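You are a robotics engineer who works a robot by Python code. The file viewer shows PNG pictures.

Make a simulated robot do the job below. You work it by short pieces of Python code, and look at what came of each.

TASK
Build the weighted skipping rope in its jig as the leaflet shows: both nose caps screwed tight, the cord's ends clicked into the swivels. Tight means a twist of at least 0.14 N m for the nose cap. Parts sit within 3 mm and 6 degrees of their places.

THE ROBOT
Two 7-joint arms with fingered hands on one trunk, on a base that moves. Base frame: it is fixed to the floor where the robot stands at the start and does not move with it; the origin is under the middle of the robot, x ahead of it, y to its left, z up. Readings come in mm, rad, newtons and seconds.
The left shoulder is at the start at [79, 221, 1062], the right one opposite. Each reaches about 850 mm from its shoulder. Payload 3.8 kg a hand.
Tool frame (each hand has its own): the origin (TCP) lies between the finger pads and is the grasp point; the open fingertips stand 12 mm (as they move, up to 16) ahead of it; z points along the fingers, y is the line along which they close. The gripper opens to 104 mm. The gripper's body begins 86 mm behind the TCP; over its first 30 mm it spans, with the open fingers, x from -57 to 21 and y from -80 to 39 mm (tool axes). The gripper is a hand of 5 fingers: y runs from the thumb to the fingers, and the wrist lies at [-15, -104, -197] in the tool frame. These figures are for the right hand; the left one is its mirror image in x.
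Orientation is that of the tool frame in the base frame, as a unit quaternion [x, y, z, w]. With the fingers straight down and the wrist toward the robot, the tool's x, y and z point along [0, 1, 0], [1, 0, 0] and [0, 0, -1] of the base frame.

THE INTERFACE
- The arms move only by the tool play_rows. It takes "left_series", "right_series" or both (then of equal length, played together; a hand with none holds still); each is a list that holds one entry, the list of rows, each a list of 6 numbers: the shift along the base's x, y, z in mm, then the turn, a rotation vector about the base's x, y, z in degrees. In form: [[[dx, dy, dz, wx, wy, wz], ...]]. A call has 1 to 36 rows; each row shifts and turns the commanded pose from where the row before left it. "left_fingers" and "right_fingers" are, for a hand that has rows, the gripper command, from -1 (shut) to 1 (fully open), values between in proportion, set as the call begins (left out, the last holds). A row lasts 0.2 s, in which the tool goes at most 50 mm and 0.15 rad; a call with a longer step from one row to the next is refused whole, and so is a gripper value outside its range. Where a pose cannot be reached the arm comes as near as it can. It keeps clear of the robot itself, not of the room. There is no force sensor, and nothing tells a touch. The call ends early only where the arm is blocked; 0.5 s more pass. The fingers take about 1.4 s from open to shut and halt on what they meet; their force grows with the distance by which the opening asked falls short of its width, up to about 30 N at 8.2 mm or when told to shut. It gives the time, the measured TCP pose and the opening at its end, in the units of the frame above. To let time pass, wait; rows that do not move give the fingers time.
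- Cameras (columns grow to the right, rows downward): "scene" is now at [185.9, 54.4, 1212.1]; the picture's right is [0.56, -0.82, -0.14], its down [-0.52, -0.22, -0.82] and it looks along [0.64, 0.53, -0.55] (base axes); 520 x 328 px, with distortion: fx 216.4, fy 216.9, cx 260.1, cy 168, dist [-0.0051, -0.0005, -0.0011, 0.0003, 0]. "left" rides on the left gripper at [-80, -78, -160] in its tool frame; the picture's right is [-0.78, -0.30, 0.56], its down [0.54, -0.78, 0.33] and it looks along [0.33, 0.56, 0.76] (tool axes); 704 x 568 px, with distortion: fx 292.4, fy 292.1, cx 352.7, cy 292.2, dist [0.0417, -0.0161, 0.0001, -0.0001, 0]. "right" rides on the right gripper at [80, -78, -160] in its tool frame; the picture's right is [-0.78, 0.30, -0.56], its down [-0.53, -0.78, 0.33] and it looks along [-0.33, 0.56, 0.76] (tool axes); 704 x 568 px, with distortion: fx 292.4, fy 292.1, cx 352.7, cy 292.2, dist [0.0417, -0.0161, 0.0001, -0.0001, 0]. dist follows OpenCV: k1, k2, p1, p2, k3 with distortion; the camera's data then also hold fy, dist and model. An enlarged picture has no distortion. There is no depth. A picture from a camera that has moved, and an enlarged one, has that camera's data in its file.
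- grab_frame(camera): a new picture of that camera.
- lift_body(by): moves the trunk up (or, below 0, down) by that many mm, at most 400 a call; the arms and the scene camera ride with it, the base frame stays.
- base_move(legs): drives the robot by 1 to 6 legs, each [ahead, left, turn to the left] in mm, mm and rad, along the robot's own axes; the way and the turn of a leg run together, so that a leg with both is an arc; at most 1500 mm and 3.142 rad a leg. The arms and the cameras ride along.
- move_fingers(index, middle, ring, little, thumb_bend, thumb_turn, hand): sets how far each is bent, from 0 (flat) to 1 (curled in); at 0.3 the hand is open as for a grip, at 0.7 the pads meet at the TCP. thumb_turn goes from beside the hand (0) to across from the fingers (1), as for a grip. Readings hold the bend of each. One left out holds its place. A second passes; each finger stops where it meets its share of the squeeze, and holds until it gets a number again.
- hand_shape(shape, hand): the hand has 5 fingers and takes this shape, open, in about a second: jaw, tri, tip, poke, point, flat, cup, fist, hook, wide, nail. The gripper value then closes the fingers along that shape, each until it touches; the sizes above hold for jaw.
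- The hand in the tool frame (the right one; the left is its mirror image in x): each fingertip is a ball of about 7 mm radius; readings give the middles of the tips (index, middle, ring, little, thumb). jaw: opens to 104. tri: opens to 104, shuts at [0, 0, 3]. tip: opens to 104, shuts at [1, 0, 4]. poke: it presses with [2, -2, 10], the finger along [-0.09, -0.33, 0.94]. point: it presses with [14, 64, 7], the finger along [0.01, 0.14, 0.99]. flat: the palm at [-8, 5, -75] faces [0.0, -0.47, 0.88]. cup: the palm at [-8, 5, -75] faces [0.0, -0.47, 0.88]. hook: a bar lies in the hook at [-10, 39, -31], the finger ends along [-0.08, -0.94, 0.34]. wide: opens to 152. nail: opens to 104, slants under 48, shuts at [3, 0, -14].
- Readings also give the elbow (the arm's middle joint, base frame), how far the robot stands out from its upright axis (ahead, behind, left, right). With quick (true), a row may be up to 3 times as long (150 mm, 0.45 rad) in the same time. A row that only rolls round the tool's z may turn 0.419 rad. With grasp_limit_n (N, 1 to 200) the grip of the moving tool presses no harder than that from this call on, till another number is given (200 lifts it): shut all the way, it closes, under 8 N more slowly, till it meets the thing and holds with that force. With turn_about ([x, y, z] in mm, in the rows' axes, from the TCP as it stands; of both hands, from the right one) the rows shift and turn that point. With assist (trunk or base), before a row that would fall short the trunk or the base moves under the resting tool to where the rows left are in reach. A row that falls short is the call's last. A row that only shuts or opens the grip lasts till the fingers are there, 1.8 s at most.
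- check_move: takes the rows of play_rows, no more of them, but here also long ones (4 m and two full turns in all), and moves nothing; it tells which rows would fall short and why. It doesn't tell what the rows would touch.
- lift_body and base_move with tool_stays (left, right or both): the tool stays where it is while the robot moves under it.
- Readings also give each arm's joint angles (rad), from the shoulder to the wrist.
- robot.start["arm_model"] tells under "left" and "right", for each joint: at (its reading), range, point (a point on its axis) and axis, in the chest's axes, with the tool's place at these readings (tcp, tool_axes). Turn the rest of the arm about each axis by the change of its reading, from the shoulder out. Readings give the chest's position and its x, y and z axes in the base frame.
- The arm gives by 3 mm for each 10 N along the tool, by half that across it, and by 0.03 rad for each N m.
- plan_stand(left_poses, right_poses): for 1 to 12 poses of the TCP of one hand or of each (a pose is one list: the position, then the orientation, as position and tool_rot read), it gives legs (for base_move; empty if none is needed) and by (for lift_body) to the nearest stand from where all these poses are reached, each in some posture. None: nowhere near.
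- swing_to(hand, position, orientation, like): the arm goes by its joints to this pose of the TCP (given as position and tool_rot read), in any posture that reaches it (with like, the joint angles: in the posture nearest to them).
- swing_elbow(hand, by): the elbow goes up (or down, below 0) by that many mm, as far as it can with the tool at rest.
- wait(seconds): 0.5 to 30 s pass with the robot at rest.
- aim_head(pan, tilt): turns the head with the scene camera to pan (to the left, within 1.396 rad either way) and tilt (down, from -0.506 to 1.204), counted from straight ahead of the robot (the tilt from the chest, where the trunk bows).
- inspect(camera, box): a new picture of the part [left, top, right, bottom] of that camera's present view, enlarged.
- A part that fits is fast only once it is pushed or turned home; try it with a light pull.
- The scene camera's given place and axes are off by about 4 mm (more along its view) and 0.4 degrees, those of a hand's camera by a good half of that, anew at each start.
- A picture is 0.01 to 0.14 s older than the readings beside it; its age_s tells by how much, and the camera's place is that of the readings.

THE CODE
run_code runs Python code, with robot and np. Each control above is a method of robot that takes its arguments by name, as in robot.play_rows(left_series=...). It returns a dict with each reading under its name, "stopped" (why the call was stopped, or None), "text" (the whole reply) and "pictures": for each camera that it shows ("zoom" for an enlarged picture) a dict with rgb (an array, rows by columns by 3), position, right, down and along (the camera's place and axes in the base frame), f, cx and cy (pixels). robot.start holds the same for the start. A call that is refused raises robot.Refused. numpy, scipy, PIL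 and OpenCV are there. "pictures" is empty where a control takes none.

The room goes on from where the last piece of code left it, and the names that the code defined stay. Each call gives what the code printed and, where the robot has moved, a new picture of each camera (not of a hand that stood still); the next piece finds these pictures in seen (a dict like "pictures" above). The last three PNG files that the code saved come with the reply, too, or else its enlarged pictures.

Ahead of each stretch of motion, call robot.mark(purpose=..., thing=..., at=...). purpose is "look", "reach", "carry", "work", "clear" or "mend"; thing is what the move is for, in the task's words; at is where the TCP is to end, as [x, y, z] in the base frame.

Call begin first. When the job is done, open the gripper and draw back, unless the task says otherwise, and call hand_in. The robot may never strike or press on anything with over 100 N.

Request:
begin()

```text
The code runs in /workdir/runs/start0.
time: 0.0
left_position: [402.1, 439.5, 1123.8]
left_tool_rot: [0.707, 0.708, 0.001, 0.001]
left_opening: 103.6
left_shape: jaw
left_bend: [0.3, 0.3, 0.3, 0.3, 0.3, 0.97]
left_fingertips: [[-5.5, 57.8, 2.6], [11.8, 59.5, 4.3], [28.6, 59.5, -0.1], [42.6, 56.3, -19.1], [0.6, -58.2, 2.5]]
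left_joint angles: [0.321, 1.506, 0.827, 1.888, 1.599, -1.831, 0.278]
left_elbow: [101.2, 512.4, 1066.7]
right_position: [490.9, 57.1, 1037.2]
right_tool_rot: [0.707, 0.707, 0.0, 0.001]
right_opening: 103.6
right_shape: jaw
right_bend: [0.3, 0.3, 0.3, 0.3, 0.3, 0.97]
right_fingertips: [[6.0, 57.8, 2.4], [-10.3, 59.4, 3.9], [-27.7, 59.7, 0.1], [-43.1, 57.3, -19.1], [0.2, -59.3, 2.6]]
right_joint angles: [1.897, 0.216, -1.145, 1.772, -2.086, 1.922, -1.801]
right_elbow: [367.1, -258.6, 1101.1]
trunk travel left (down, up): [-150.0, 306.0]
robot x, y, heading: [-1.4, -0.2, -0.002]
stands out: [567.0, 316.0, 574.0, 320.0]
chest position: [39.5, -0.5, 1072.8]
chest axes: [[0.97, 0.0, -0.243], [0.0, 1.0, -0.0001], [0.243, 0.0001, 0.97]]
head pan, tilt: [0.616, 0.387]
at 0 s; pictures: scene, right, left
```

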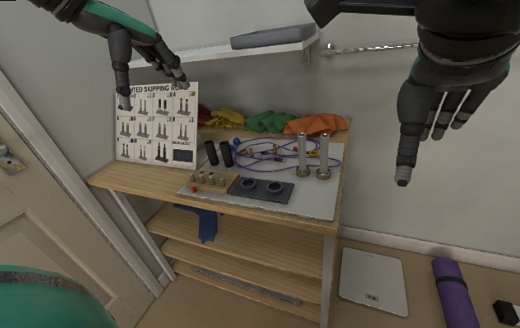

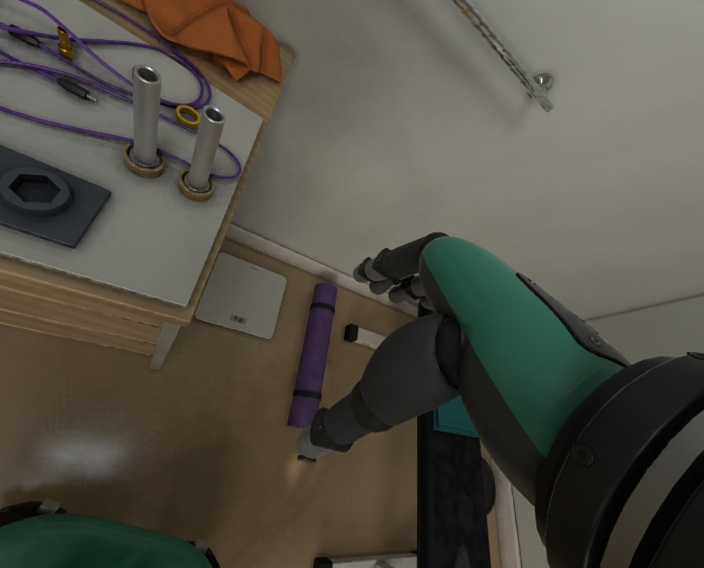

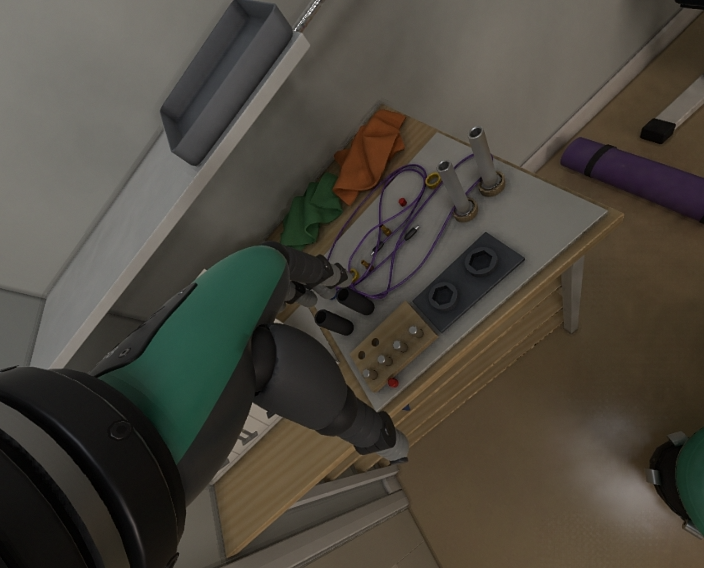

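```python
from PIL import Image
print(robot.start.keys())
print(robot.start['arm_model'])
r=robot.inspect(camera='scene',box=[105,75,205,175]); Image.fromarray(r['pictures']['zoom']['rgb']).save('a.png'); print(r['pictures']['zoom']['rgb'].shape)
print({k:v for k,v in r['pictures']['zoom'].items() if k!='rgb'})
r=robot.inspect(camera='scene',box=[180,120,350,220]); Image.fromarray(r['pictures']['zoom']['rgb']).save('b.png')
r=robot.inspect(camera='left',box=[300,120,540,400]); Image.fromarray(r['pictures']['zoom']['rgb']).save('c.png')
```

```text
dict_keys(['stopped', 'text', 'time', 'left_position', 'left_tool_rot', 'left_opening', 'left_shape', 'left_bend', 'left_fingertips', 'left_joint angles', 'left_elbow', 'right_position', 'right_tool_rot', 'right_opening', 'right_shape', 'right_bend', 'right_fingertips', 'right_joint angles', 'right_elbow', 'trunk travel left (down, up)', 'robot x, y, heading', 'stands out', 'chest position', 'chest axes', 'head pan, tilt', 'pictures', 'arm_model'])
{'left': {'at': [0.32132, 1.5057, 0.82659, 1.88775, 1.5989, -1.83085, 0.27786], 'range': [[-1.15192, 2.96706], [-0.40143, 2.56563], [-2.56563, 2.56563], [0.03491, 2.51327], [-2.86234, 2.86234], [-2.00713, 2.00713], [-3.00197, 3.00197]], 'point': [[39.6, 151.9, 0.2], [39.6, 221.0, 0.2], [41.4, 308.4, -5.2], [57.8, 513.8, 9.2], [102.4, 514.4, 108.7], [188.0, 455.1, 305.9], [230.8, 455.1, 271.4]], 'axis': [[0.0, -1.0, -0.0001], [0.9488, 0.0, 0.316], [-0.0205, -0.9979, 0.0615], [0.9116, -0.0439, -0.4088], [-0.3838, 0.2657, -0.8844], [-0.1731, -0.9614, -0.2137], [-0.7779, 0.0003, 0.6284]], 'slides': [False, False, False, False, False, False, False], 'tcp': [337.3, 440.1, 140.0], 'tool_axes': [[0.0008, 1.0, 0.0004], [0.97, -0.0008, 0.2431], [0.2431, 0.0002, -0.97]]}, 'right': {'at': [1.89752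, 0.21677, -1.14494, 1.77099, -2.08602, 1.92126, -1.80118], 'range': [[-1.15192, 2.96706], [-0.40143, 2.56563], [-2.56563, 2.56563], [0.03491, 2.51327], [-2.86234, 2.86234], [-2.00713, 2.00713], [-3.00197, 3.00197]], 'point': [[39.7, -152.2, 0.2], [39.7, -221.2, 0.2], [120.7, -240.1, 27.6], [311.3, -257.7, 105.2], [324.5, -162.8, 157.1], [295.0, 41.2, 242.5], [337.8, 41.2, 207.9]], 'axis': [[0.0, -1.0, -0.0001], [0.3212, 0.0001, -0.947], [0.9249, -0.215, 0.3137], [-0.3766, -0.4036, 0.8339], [-0.1323, 0.9143, 0.3828], [-0.6122, 0.2283, -0.757], [0.7776, 0.0002, -0.6288]], 'slides': [False, False, False, False, False, False, False], 'tcp': [444.2, 56.2, 76.5], 'tool_axes': [[-0.0001, 1.0, 0.0001], [0.9701, 0.0001, 0.2426], [0.2426, 0.0002, -0.9701]]}}
(327, 520, 3)
{'position': array([ 185.9,   54.4, 1212.1]), 'right': array([ 0.56  , -0.8165, -0.1402]), 'down': array([-0.5247, -0.2186, -0.8227]), 'along': array([ 0.6411,  0.5343, -0.5508]), 'f': 708.1, 'cx': 605.0, 'cy': 304.0, 'age_s': 0.025}
at 0 s; pictures: a.png, b.png, c.png
```

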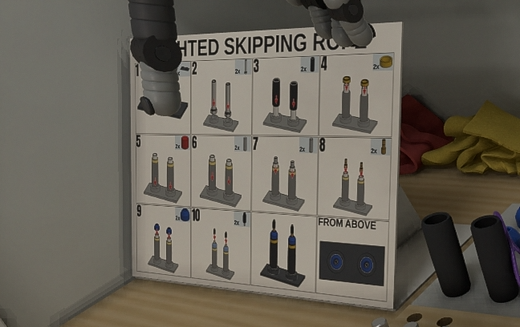

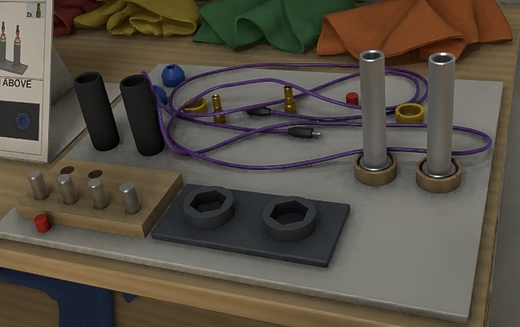

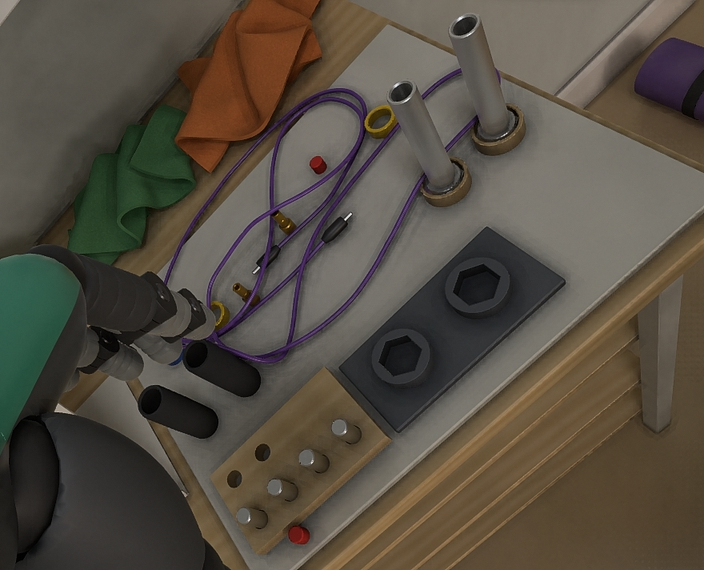

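```python
def zoom(cam,box,fn=None,up=1):
    r=robot.inspect(camera=cam,box=box); p=r['pictures']['zoom']
    im=Image.fromarray(p['rgb'])
    if up!=1: im=im.resize((int(im.width*up),int(im.height*up)),Image.LANCZOS)
    if fn: im.save(fn)
    return p
zoom('scene',[112,88,198,123],'a.png',2.5)
zoom('scene',[112,110,198,145],'b.png',2.5)
zoom('scene',[112,135,198,170],'c.png',2.5)
```

```text
at 0 s; pictures: a.png, b.png, c.png
```

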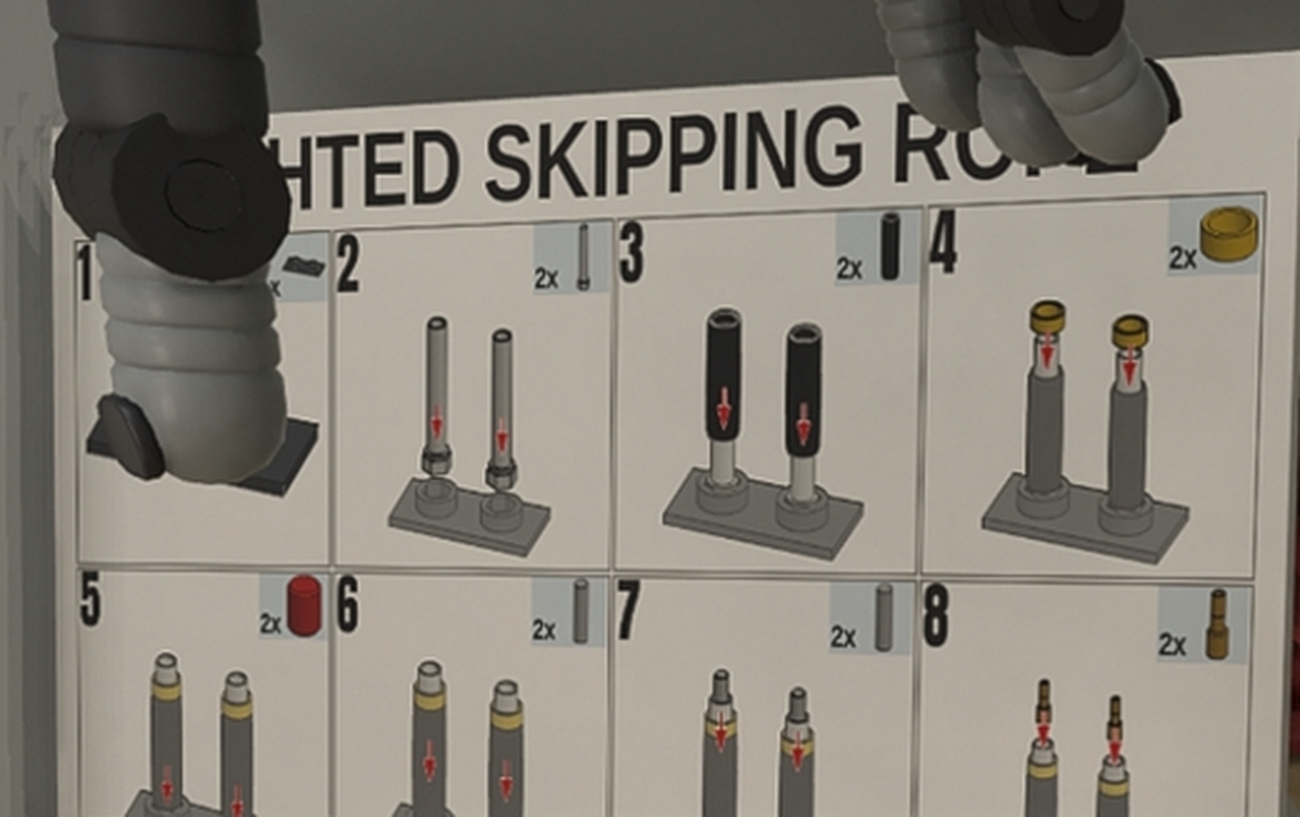

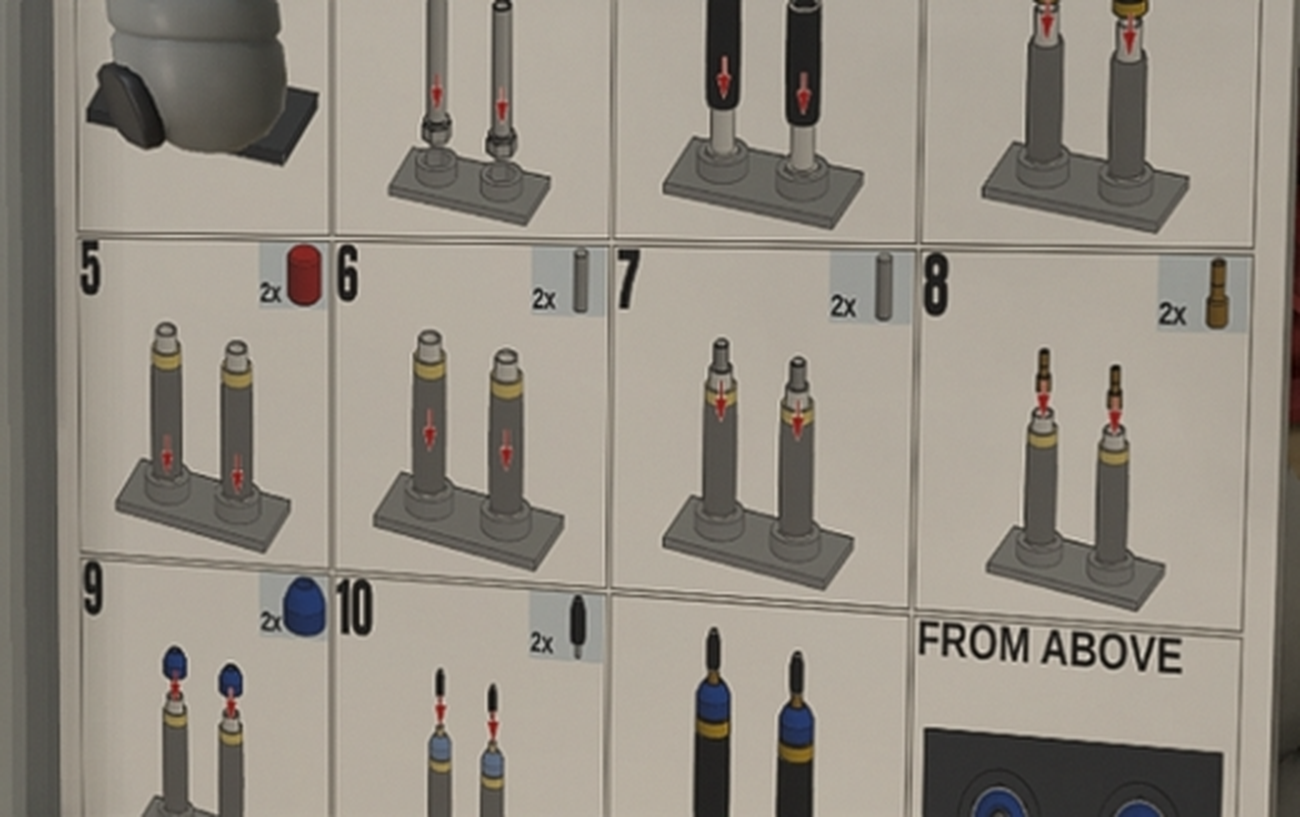

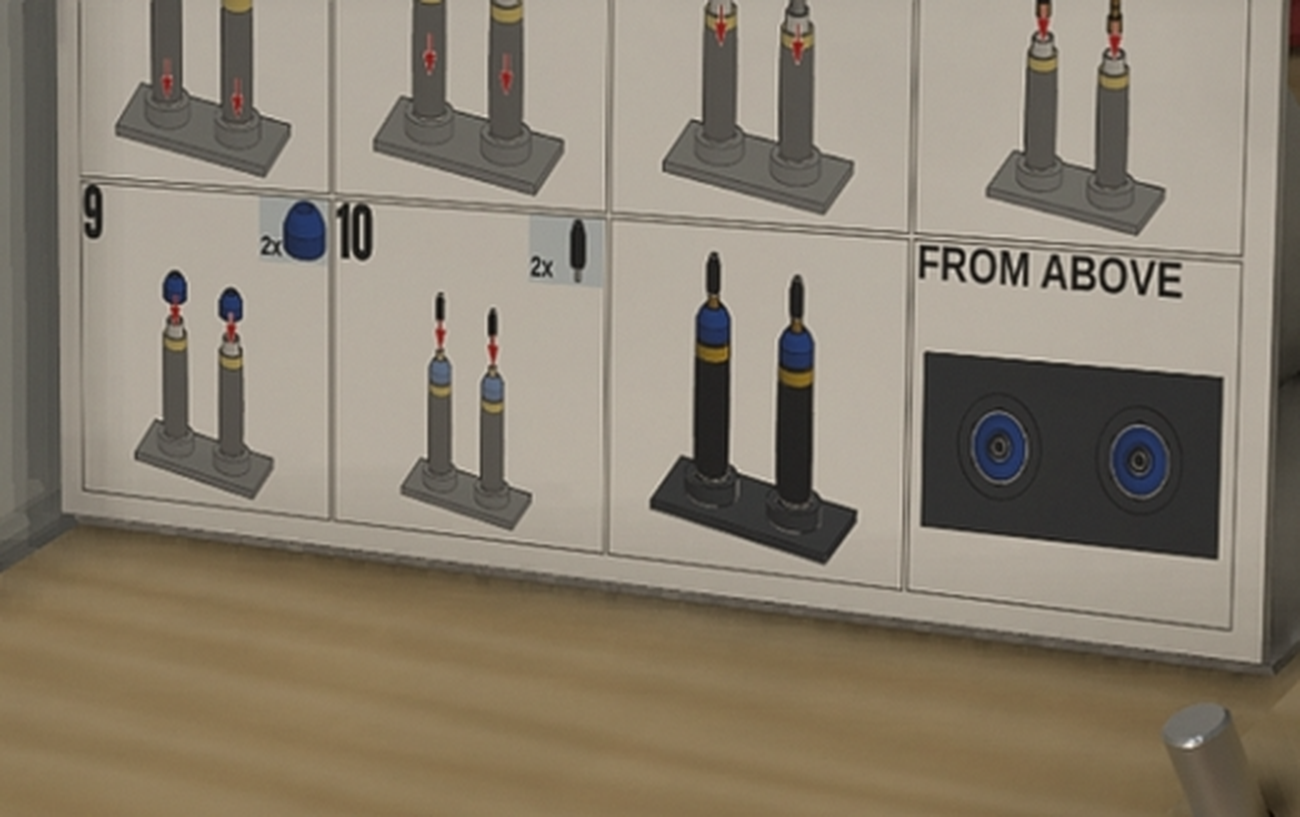

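```python
import cv2, pickle
from scipy.spatial.transform import Rotation as Rot
S0=robot.start['pictures']
for k,p in S0.items(): print(k,{a:b for a,b in p.items() if a!='rgb'})
def ray(p,u,v):
    if 'dist' in p and p.get('dist') is not None:
        K=np.array([[p['f'],0,p['cx']],[0,p.get('fy',p['f']),p['cy']],[0,0,1]])
        x,y=cv2.undistortPoints(np.array([[[u,v]]],float),K,np.array(p['dist'],float)).ravel()
    else:
        x=(u-p['cx'])/p['f']; y=(v-p['cy'])/p.get('fy',p['f'])
    d=x*np.array(p['right'])+y*np.array(p['down'])+np.array(p['along'])
    return np.array(p['position'],float), d/np.linalg.norm(d)
def proj(p,X):
    X=np.atleast_2d(np.array(X,float))-p['position']
    c=np.stack([X@p['right'],X@p['down'],X@p['along']],1)
    if 'dist' in p and p.get('dist') is not None:
        K=np.array([[p['f'],0,p['cx']],[0,p.get('fy',p['f']),p['cy']],[0,0,1]])
        return cv2.projectPoints(c,np.zeros(3),np.zeros(3),K,np.array(p['dist'],float))[0].reshape(-1,2).squeeze()
    return np.stack([p['cx']+p['f']*c[:,0]/c[:,2],p['cy']+p.get('fy',p['f'])*c[:,1]/c[:,2]],1).squeeze()
def onz(p,u,v,z):
    o,d=ray(p,u,v); return o+d*(z-o[2])/d[2]
def tri(*obs):
    A=np.zeros((3,3));b=np.zeros(3);R=[]
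    for p,u,v in obs:
        o,d=ray(p,u,v);M=np.eye(3)-np.outer(d,d);A+=M;b+=M@o;R.append((o,M))
    X=np.linalg.solve(A,b)
    return X.round(1),[round(float(np.linalg.norm(M@(X-o))),1) for o,M in R]
zs1=zoom('scene',[265,120,352,207],'a.png',2)
zl1=zoom('left',[415,115,535,235],'b.png',1.5)
zr1=zoom('right',[95,55,255,215],'c.png',1.5)
for z in (zs1,zl1,zr1): print(z['rgb'].shape)
```

```text
scene {'position': array([ 185.9,   54.4, 1212.1]), 'right': array([ 0.56  , -0.8165, -0.1402]), 'down': array([-0.5247, -0.2186, -0.8227]), 'along': array([ 0.6411,  0.5343, -0.5508]), 'f': 216.4, 'cx': 260.1, 'cy': 168.0, 'fy': 216.9, 'dist': array([-0.0051, -0.0005, -0.0011,  0.0003,  0.    ]), 'model': 'radial', 'age_s': 0.025}
right {'position': array([ 413.,  136., 1196.]), 'right': array([ 0.2967, -0.7762,  0.5563]), 'down': array([-0.7764, -0.5352, -0.3327]), 'along': array([ 0.5561, -0.3331, -0.7615]), 'f': 292.4, 'cx': 352.7, 'cy': 292.2, 'fy': 292.1, 'dist': array([ 0.0417, -0.0161,  0.0001, -0.0001,  0.    ]), 'model': 'radial', 'age_s': 0.016}
left {'position': array([ 322.8,  360.3, 1282.5]), 'right': array([-0.296 , -0.7762, -0.5567]), 'down': array([-0.7761,  0.5351, -0.3335]), 'along': array([ 0.5567,  0.3334, -0.7609]), 'f': 292.4, 'cx': 352.7, 'cy': 292.2, 'fy': 292.1, 'dist': array([ 0.0417, -0.0161,  0.0001, -0.0001,  0.    ]), 'model': 'radial', 'age_s': 0.022}
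(327, 520, 3)
(570, 704, 3)
(570, 704, 3)
at 0 s; pictures: a.png, b.png, c.png
```

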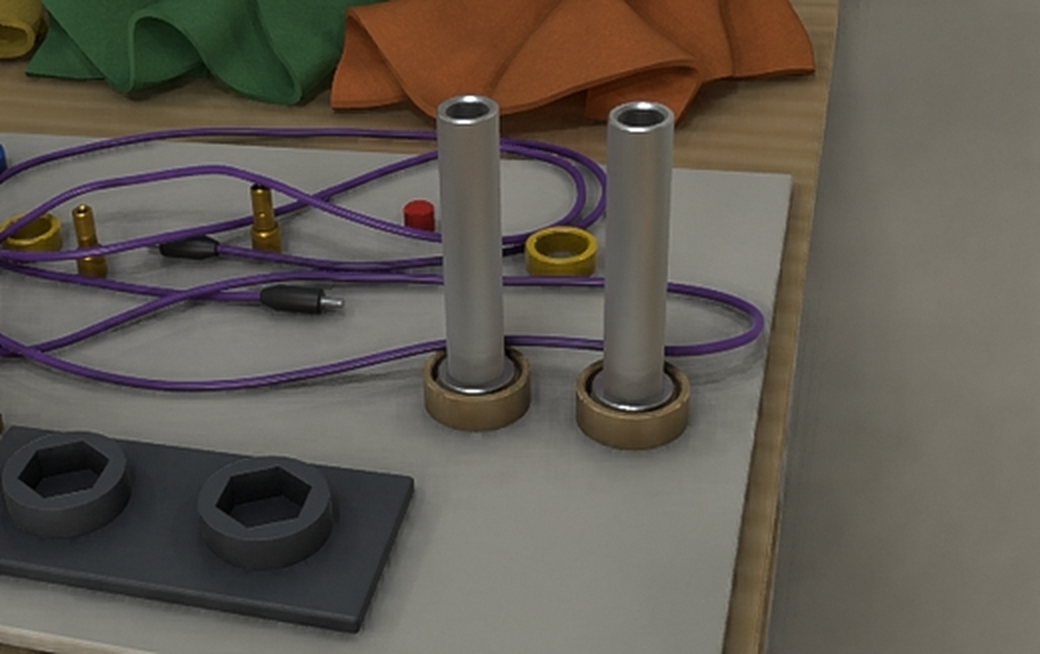

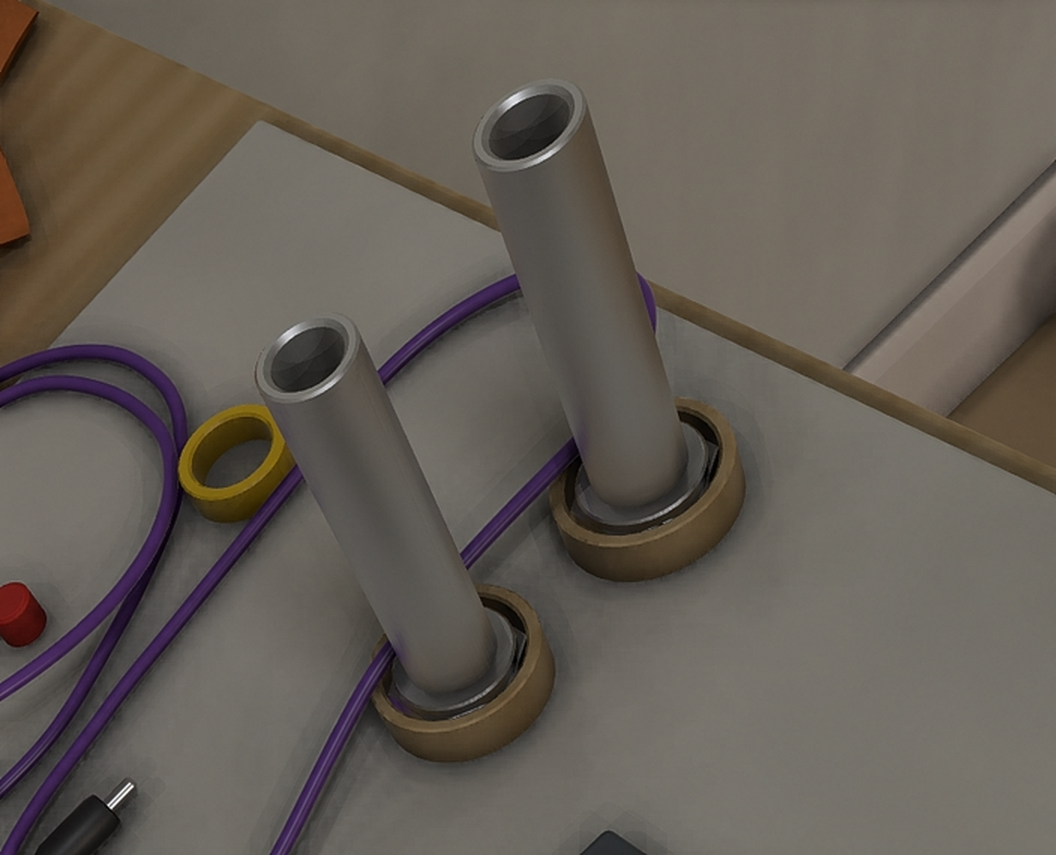

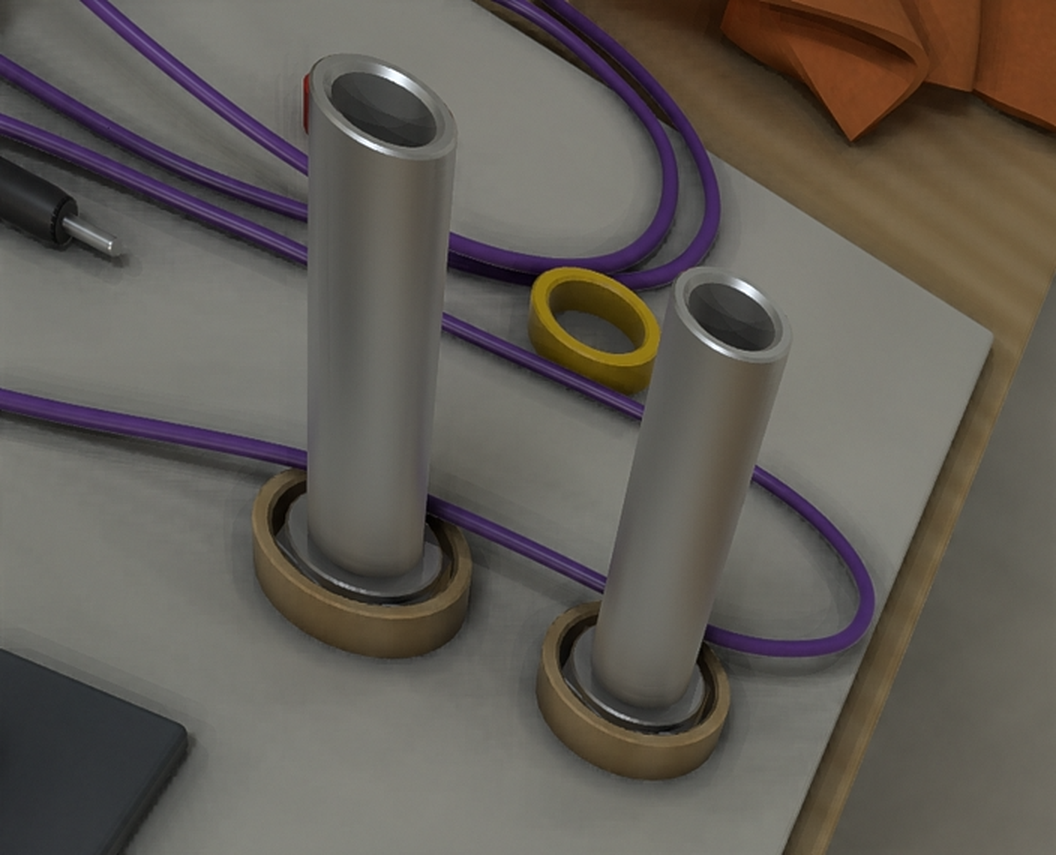

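```python
def U(p,u,v,up): return (p,(u+.5)/up-.5,(v+.5)/up-.5)
print('tubeA top',tri(U(zs1,468,110,2),U(zl1,308,360,1.5),U(zr1,384,107,1.5)))
print('tubeB top',tri(U(zs1,641,116,2),U(zl1,530,125,1.5),U(zr1,732,314,1.5)))
print('mat corner',tri(U(zs1,791,175,2),U(zl1,260,121,1.5),U(zr1,992,334,1.5)))
print('ring top',tri(U(zs1,562,241,2),U(zl1,233,453,1.5),U(zr1,597,316,1.5)))
print('jig corner',tri(U(zs1,412,479,2),U(zl1,608,833,1.5),U(zr1,186,728,1.5)))
zs2=zoom('scene',[180,130,267,200],'a.png',2)
zl2=zoom('left',[310,240,430,360],'b.png',1.5)
zr2=zoom('right',[0,130,130,260],'c.png',1.5)
```

```text
tubeA top (array([670.9, 299.8, 943.5]), [5.5, 4.7, 1.1])
tubeB top (array([685.3, 241.7, 943.1]), [5.9, 4.5, 1.8])
mat corner (array([894.2, 245.3, 813.1]), [6.3, 3.6, 3.1])
ring top (array([775.9, 309.4, 828.5]), [6.1, 4.6, 1.8])
jig corner (array([610.8, 297.5, 820.1]), [3.5, 3.0, 1.0])
at 0 s; pictures: a.png, b.png, c.png
```

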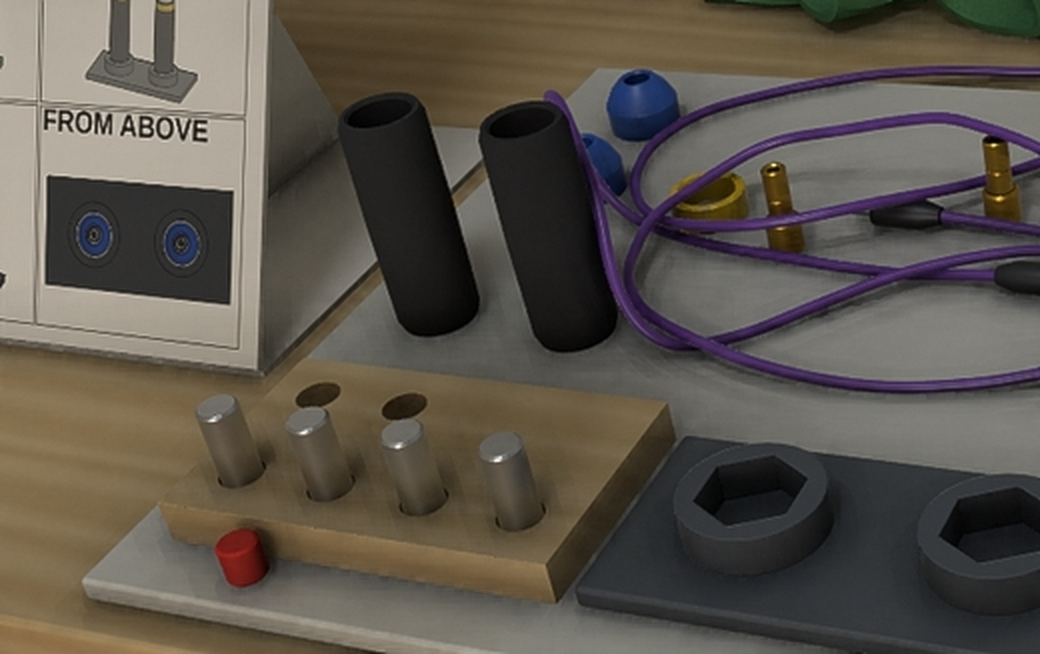

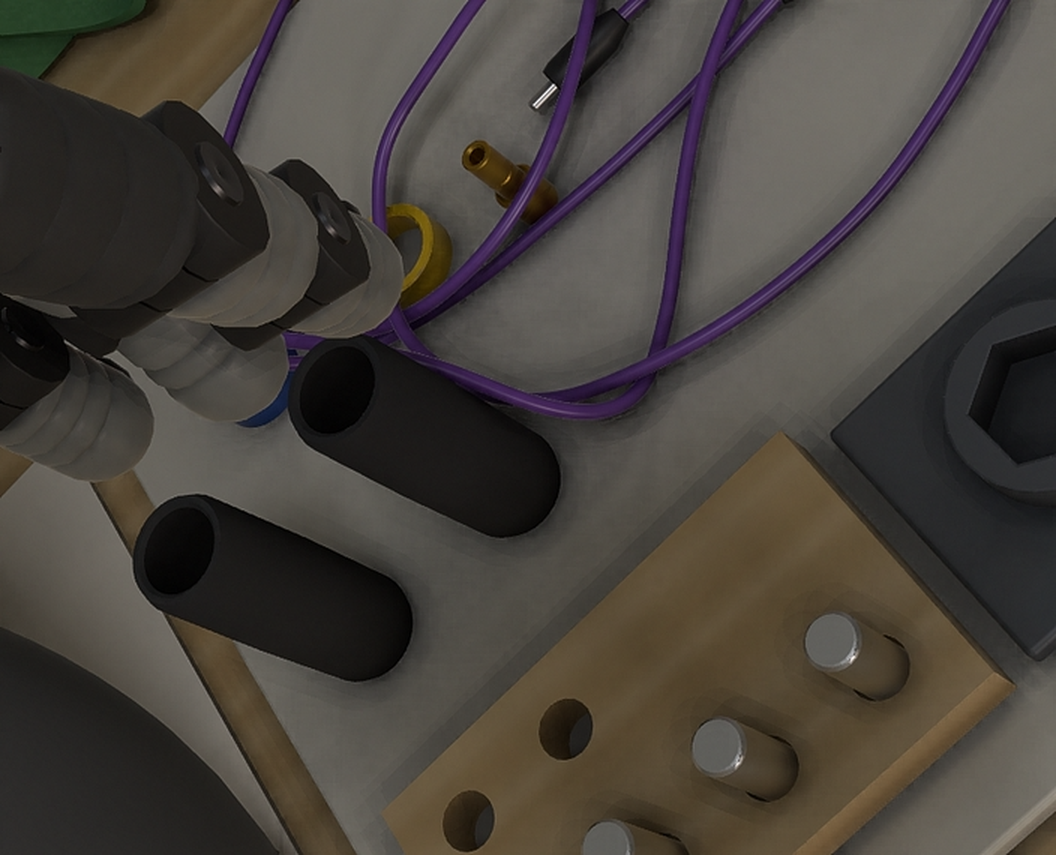

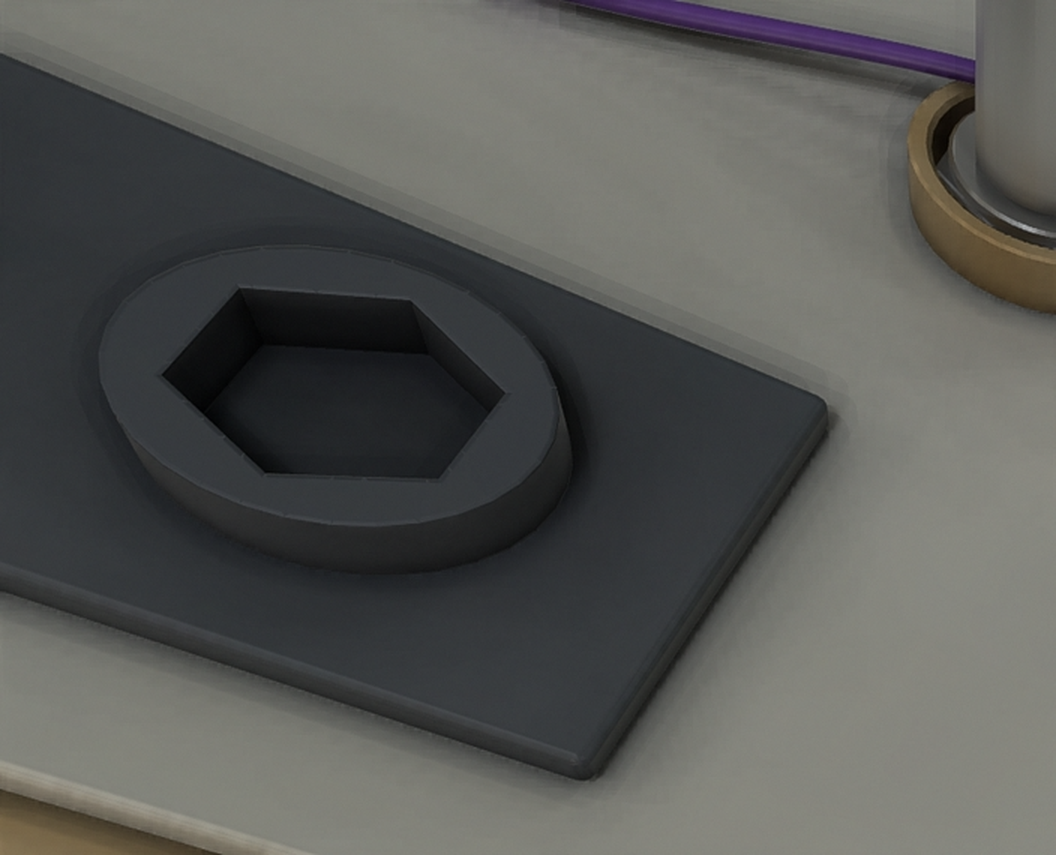

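```python
def ortho(p,x0,x1,y0,y1,z,s=2,grid=50):
    # picture: up=+x, left=+y
    xs=np.arange(x1,x0,-1/s); ys=np.arange(y1,y0,-1/s)
    Y,X=np.meshgrid(ys,xs)
    uv=proj(p,np.stack([X.ravel(),Y.ravel(),np.full(X.size,z)],1)).astype(np.float32)
    im=cv2.remap(p['rgb'],uv[:,0].reshape(X.shape),uv[:,1].reshape(X.shape),cv2.INTER_CUBIC)
    im=np.ascontiguousarray(im)
    if grid:
        for x in range(int(np.ceil(x0/grid)*grid),int(x1),grid):
            r=int((x1-x)*s); cv2.line(im,(0,r),(8,r),(255,255,0),1); cv2.putText(im,str(x),(10,r+4),0,0.4,(255,255,0),1)
            for y in range(int(np.ceil(y0/grid)*grid),int(y1),grid):
                cv2.drawMarker(im,(int((y1-y)*s),r),(0,255,255),cv2.MARKER_CROSS,5,1)
        for y in range(int(np.ceil(y0/grid)*grid),int(y1),grid):
            c=int((y1-y)*s); cv2.putText(im,str(y),(c-12,12),0,0.4,(255,255,0),1)
    return im
zl=zoom('left',[290,90,640,430]); zs=zoom('scene',[170,110,355,230])
Image.fromarray(ortho(zl,380,950,120,800,813,1.6)).save('a.png')
Image.fromarray(ortho(zs,380,950,120,800,813,1.6)).save('b.png')
Image.fromarray(ortho(S0['scene'],200,1200,0,1200,810,0.9,100)).save('c.png')
```

```text
at 0 s; pictures: a.png, b.png, c.png
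```

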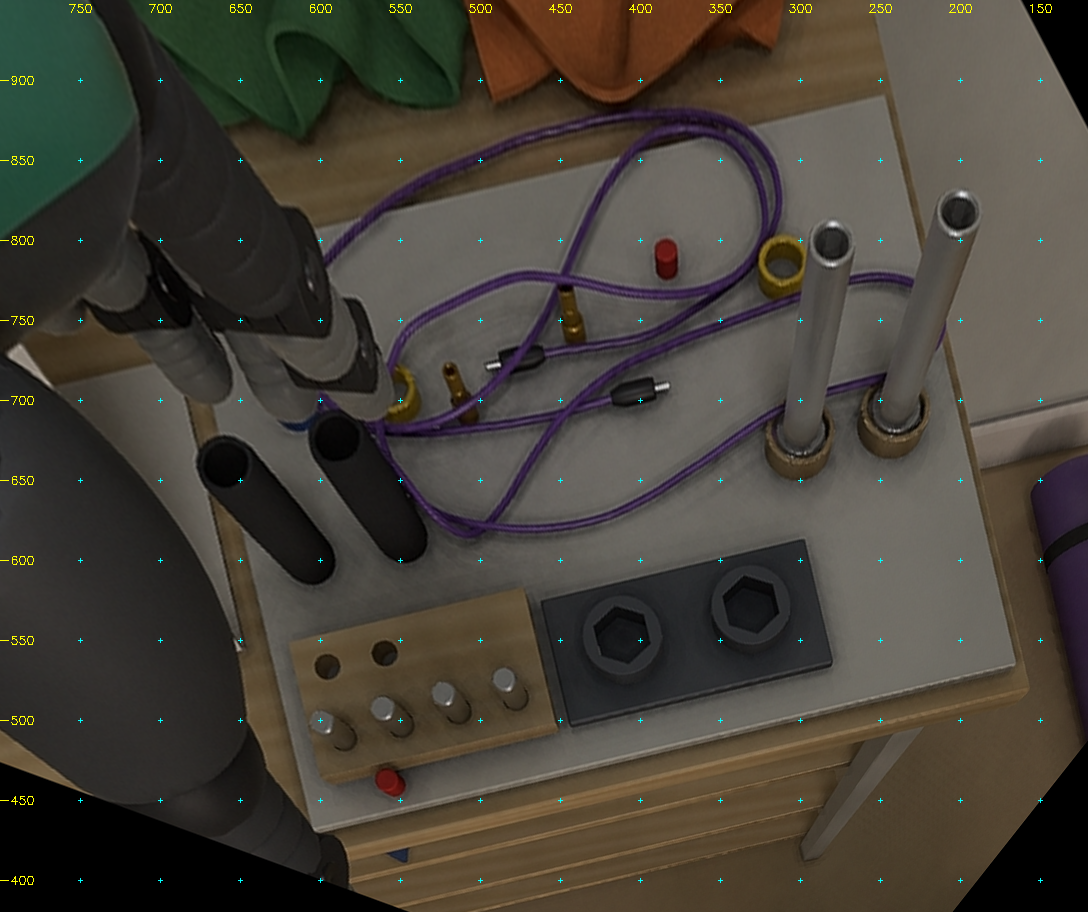

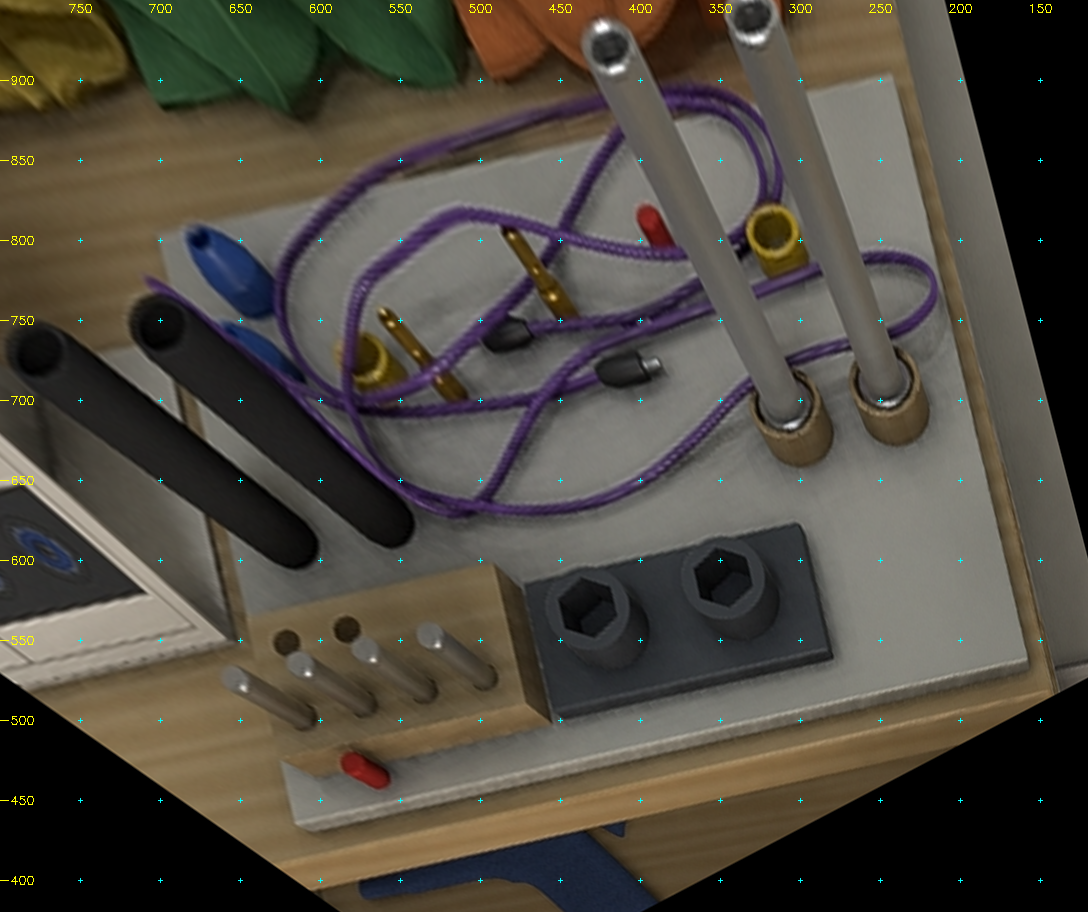

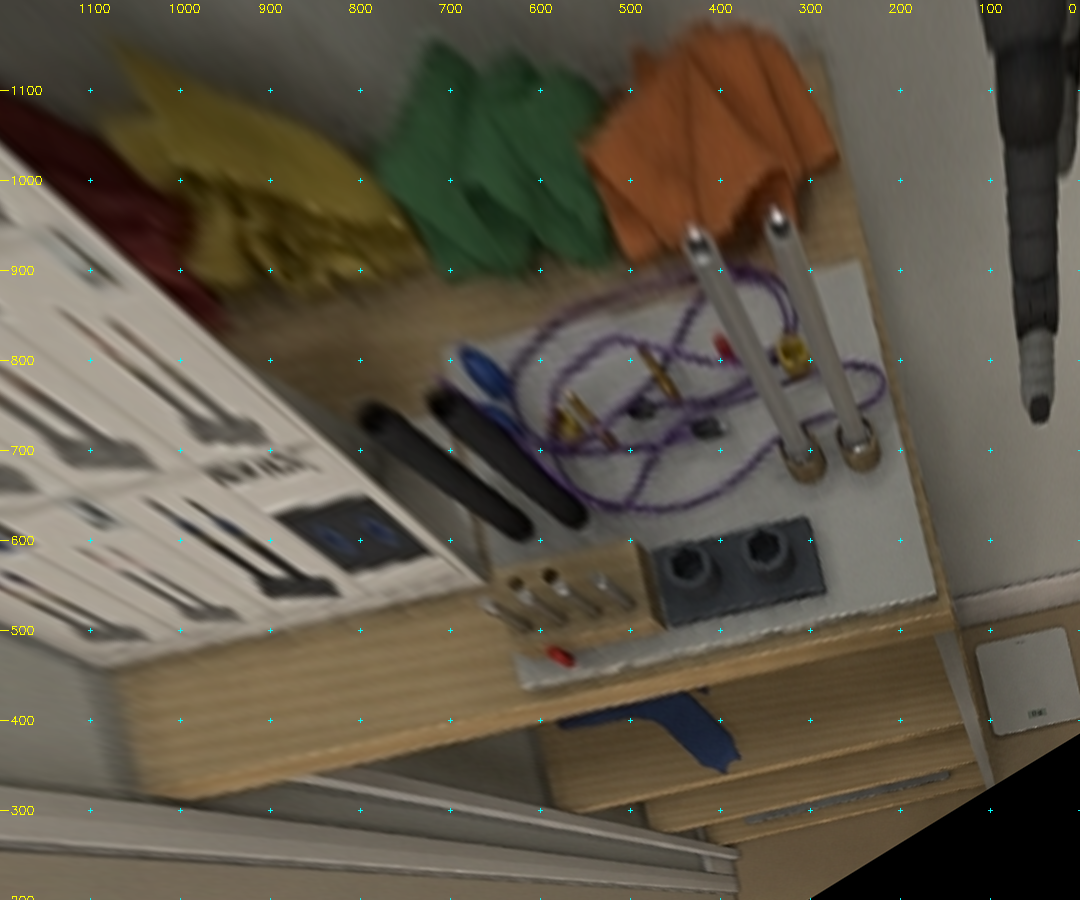

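```python
Image.fromarray(S0['scene']['rgb']).resize((1560,984),Image.LANCZOS).save('a.png')
Image.fromarray(S0['left']['rgb']).resize((1408,1136),Image.LANCZOS).save('b.png')
for uv in [(50,505),(205,545),(120,520)]:
    print([onz(S0['right'],*uv,z).round() for z in (0,150,300)])
for uv in [(650,470),(675,437),(690,530)]:
    print([onz(S0['left'],*uv,z).round() for z in (0,150,300)])
```

```text
[array([187., 190.,   0.]), array([216., 183., 150.]), array([244., 176., 300.])]
[array([ 190., -230.,    0.]), array([ 218., -184.,  150.]), array([ 246., -138.,  300.])]
[array([195.,  22.,   0.]), array([222.,  36., 150.]), array([250.,  50., 300.])]
[array([156., 260.,   0.]), array([176., 272., 150.]), array([195., 283., 300.])]
[array([208., 156.,   0.]), array([222., 180., 150.]), array([235., 204., 300.])]
[array([ 16., 269.,   0.]), array([ 52., 280., 150.]), array([ 87., 291., 300.])]
at 0 s; pictures: a.png, b.png
```

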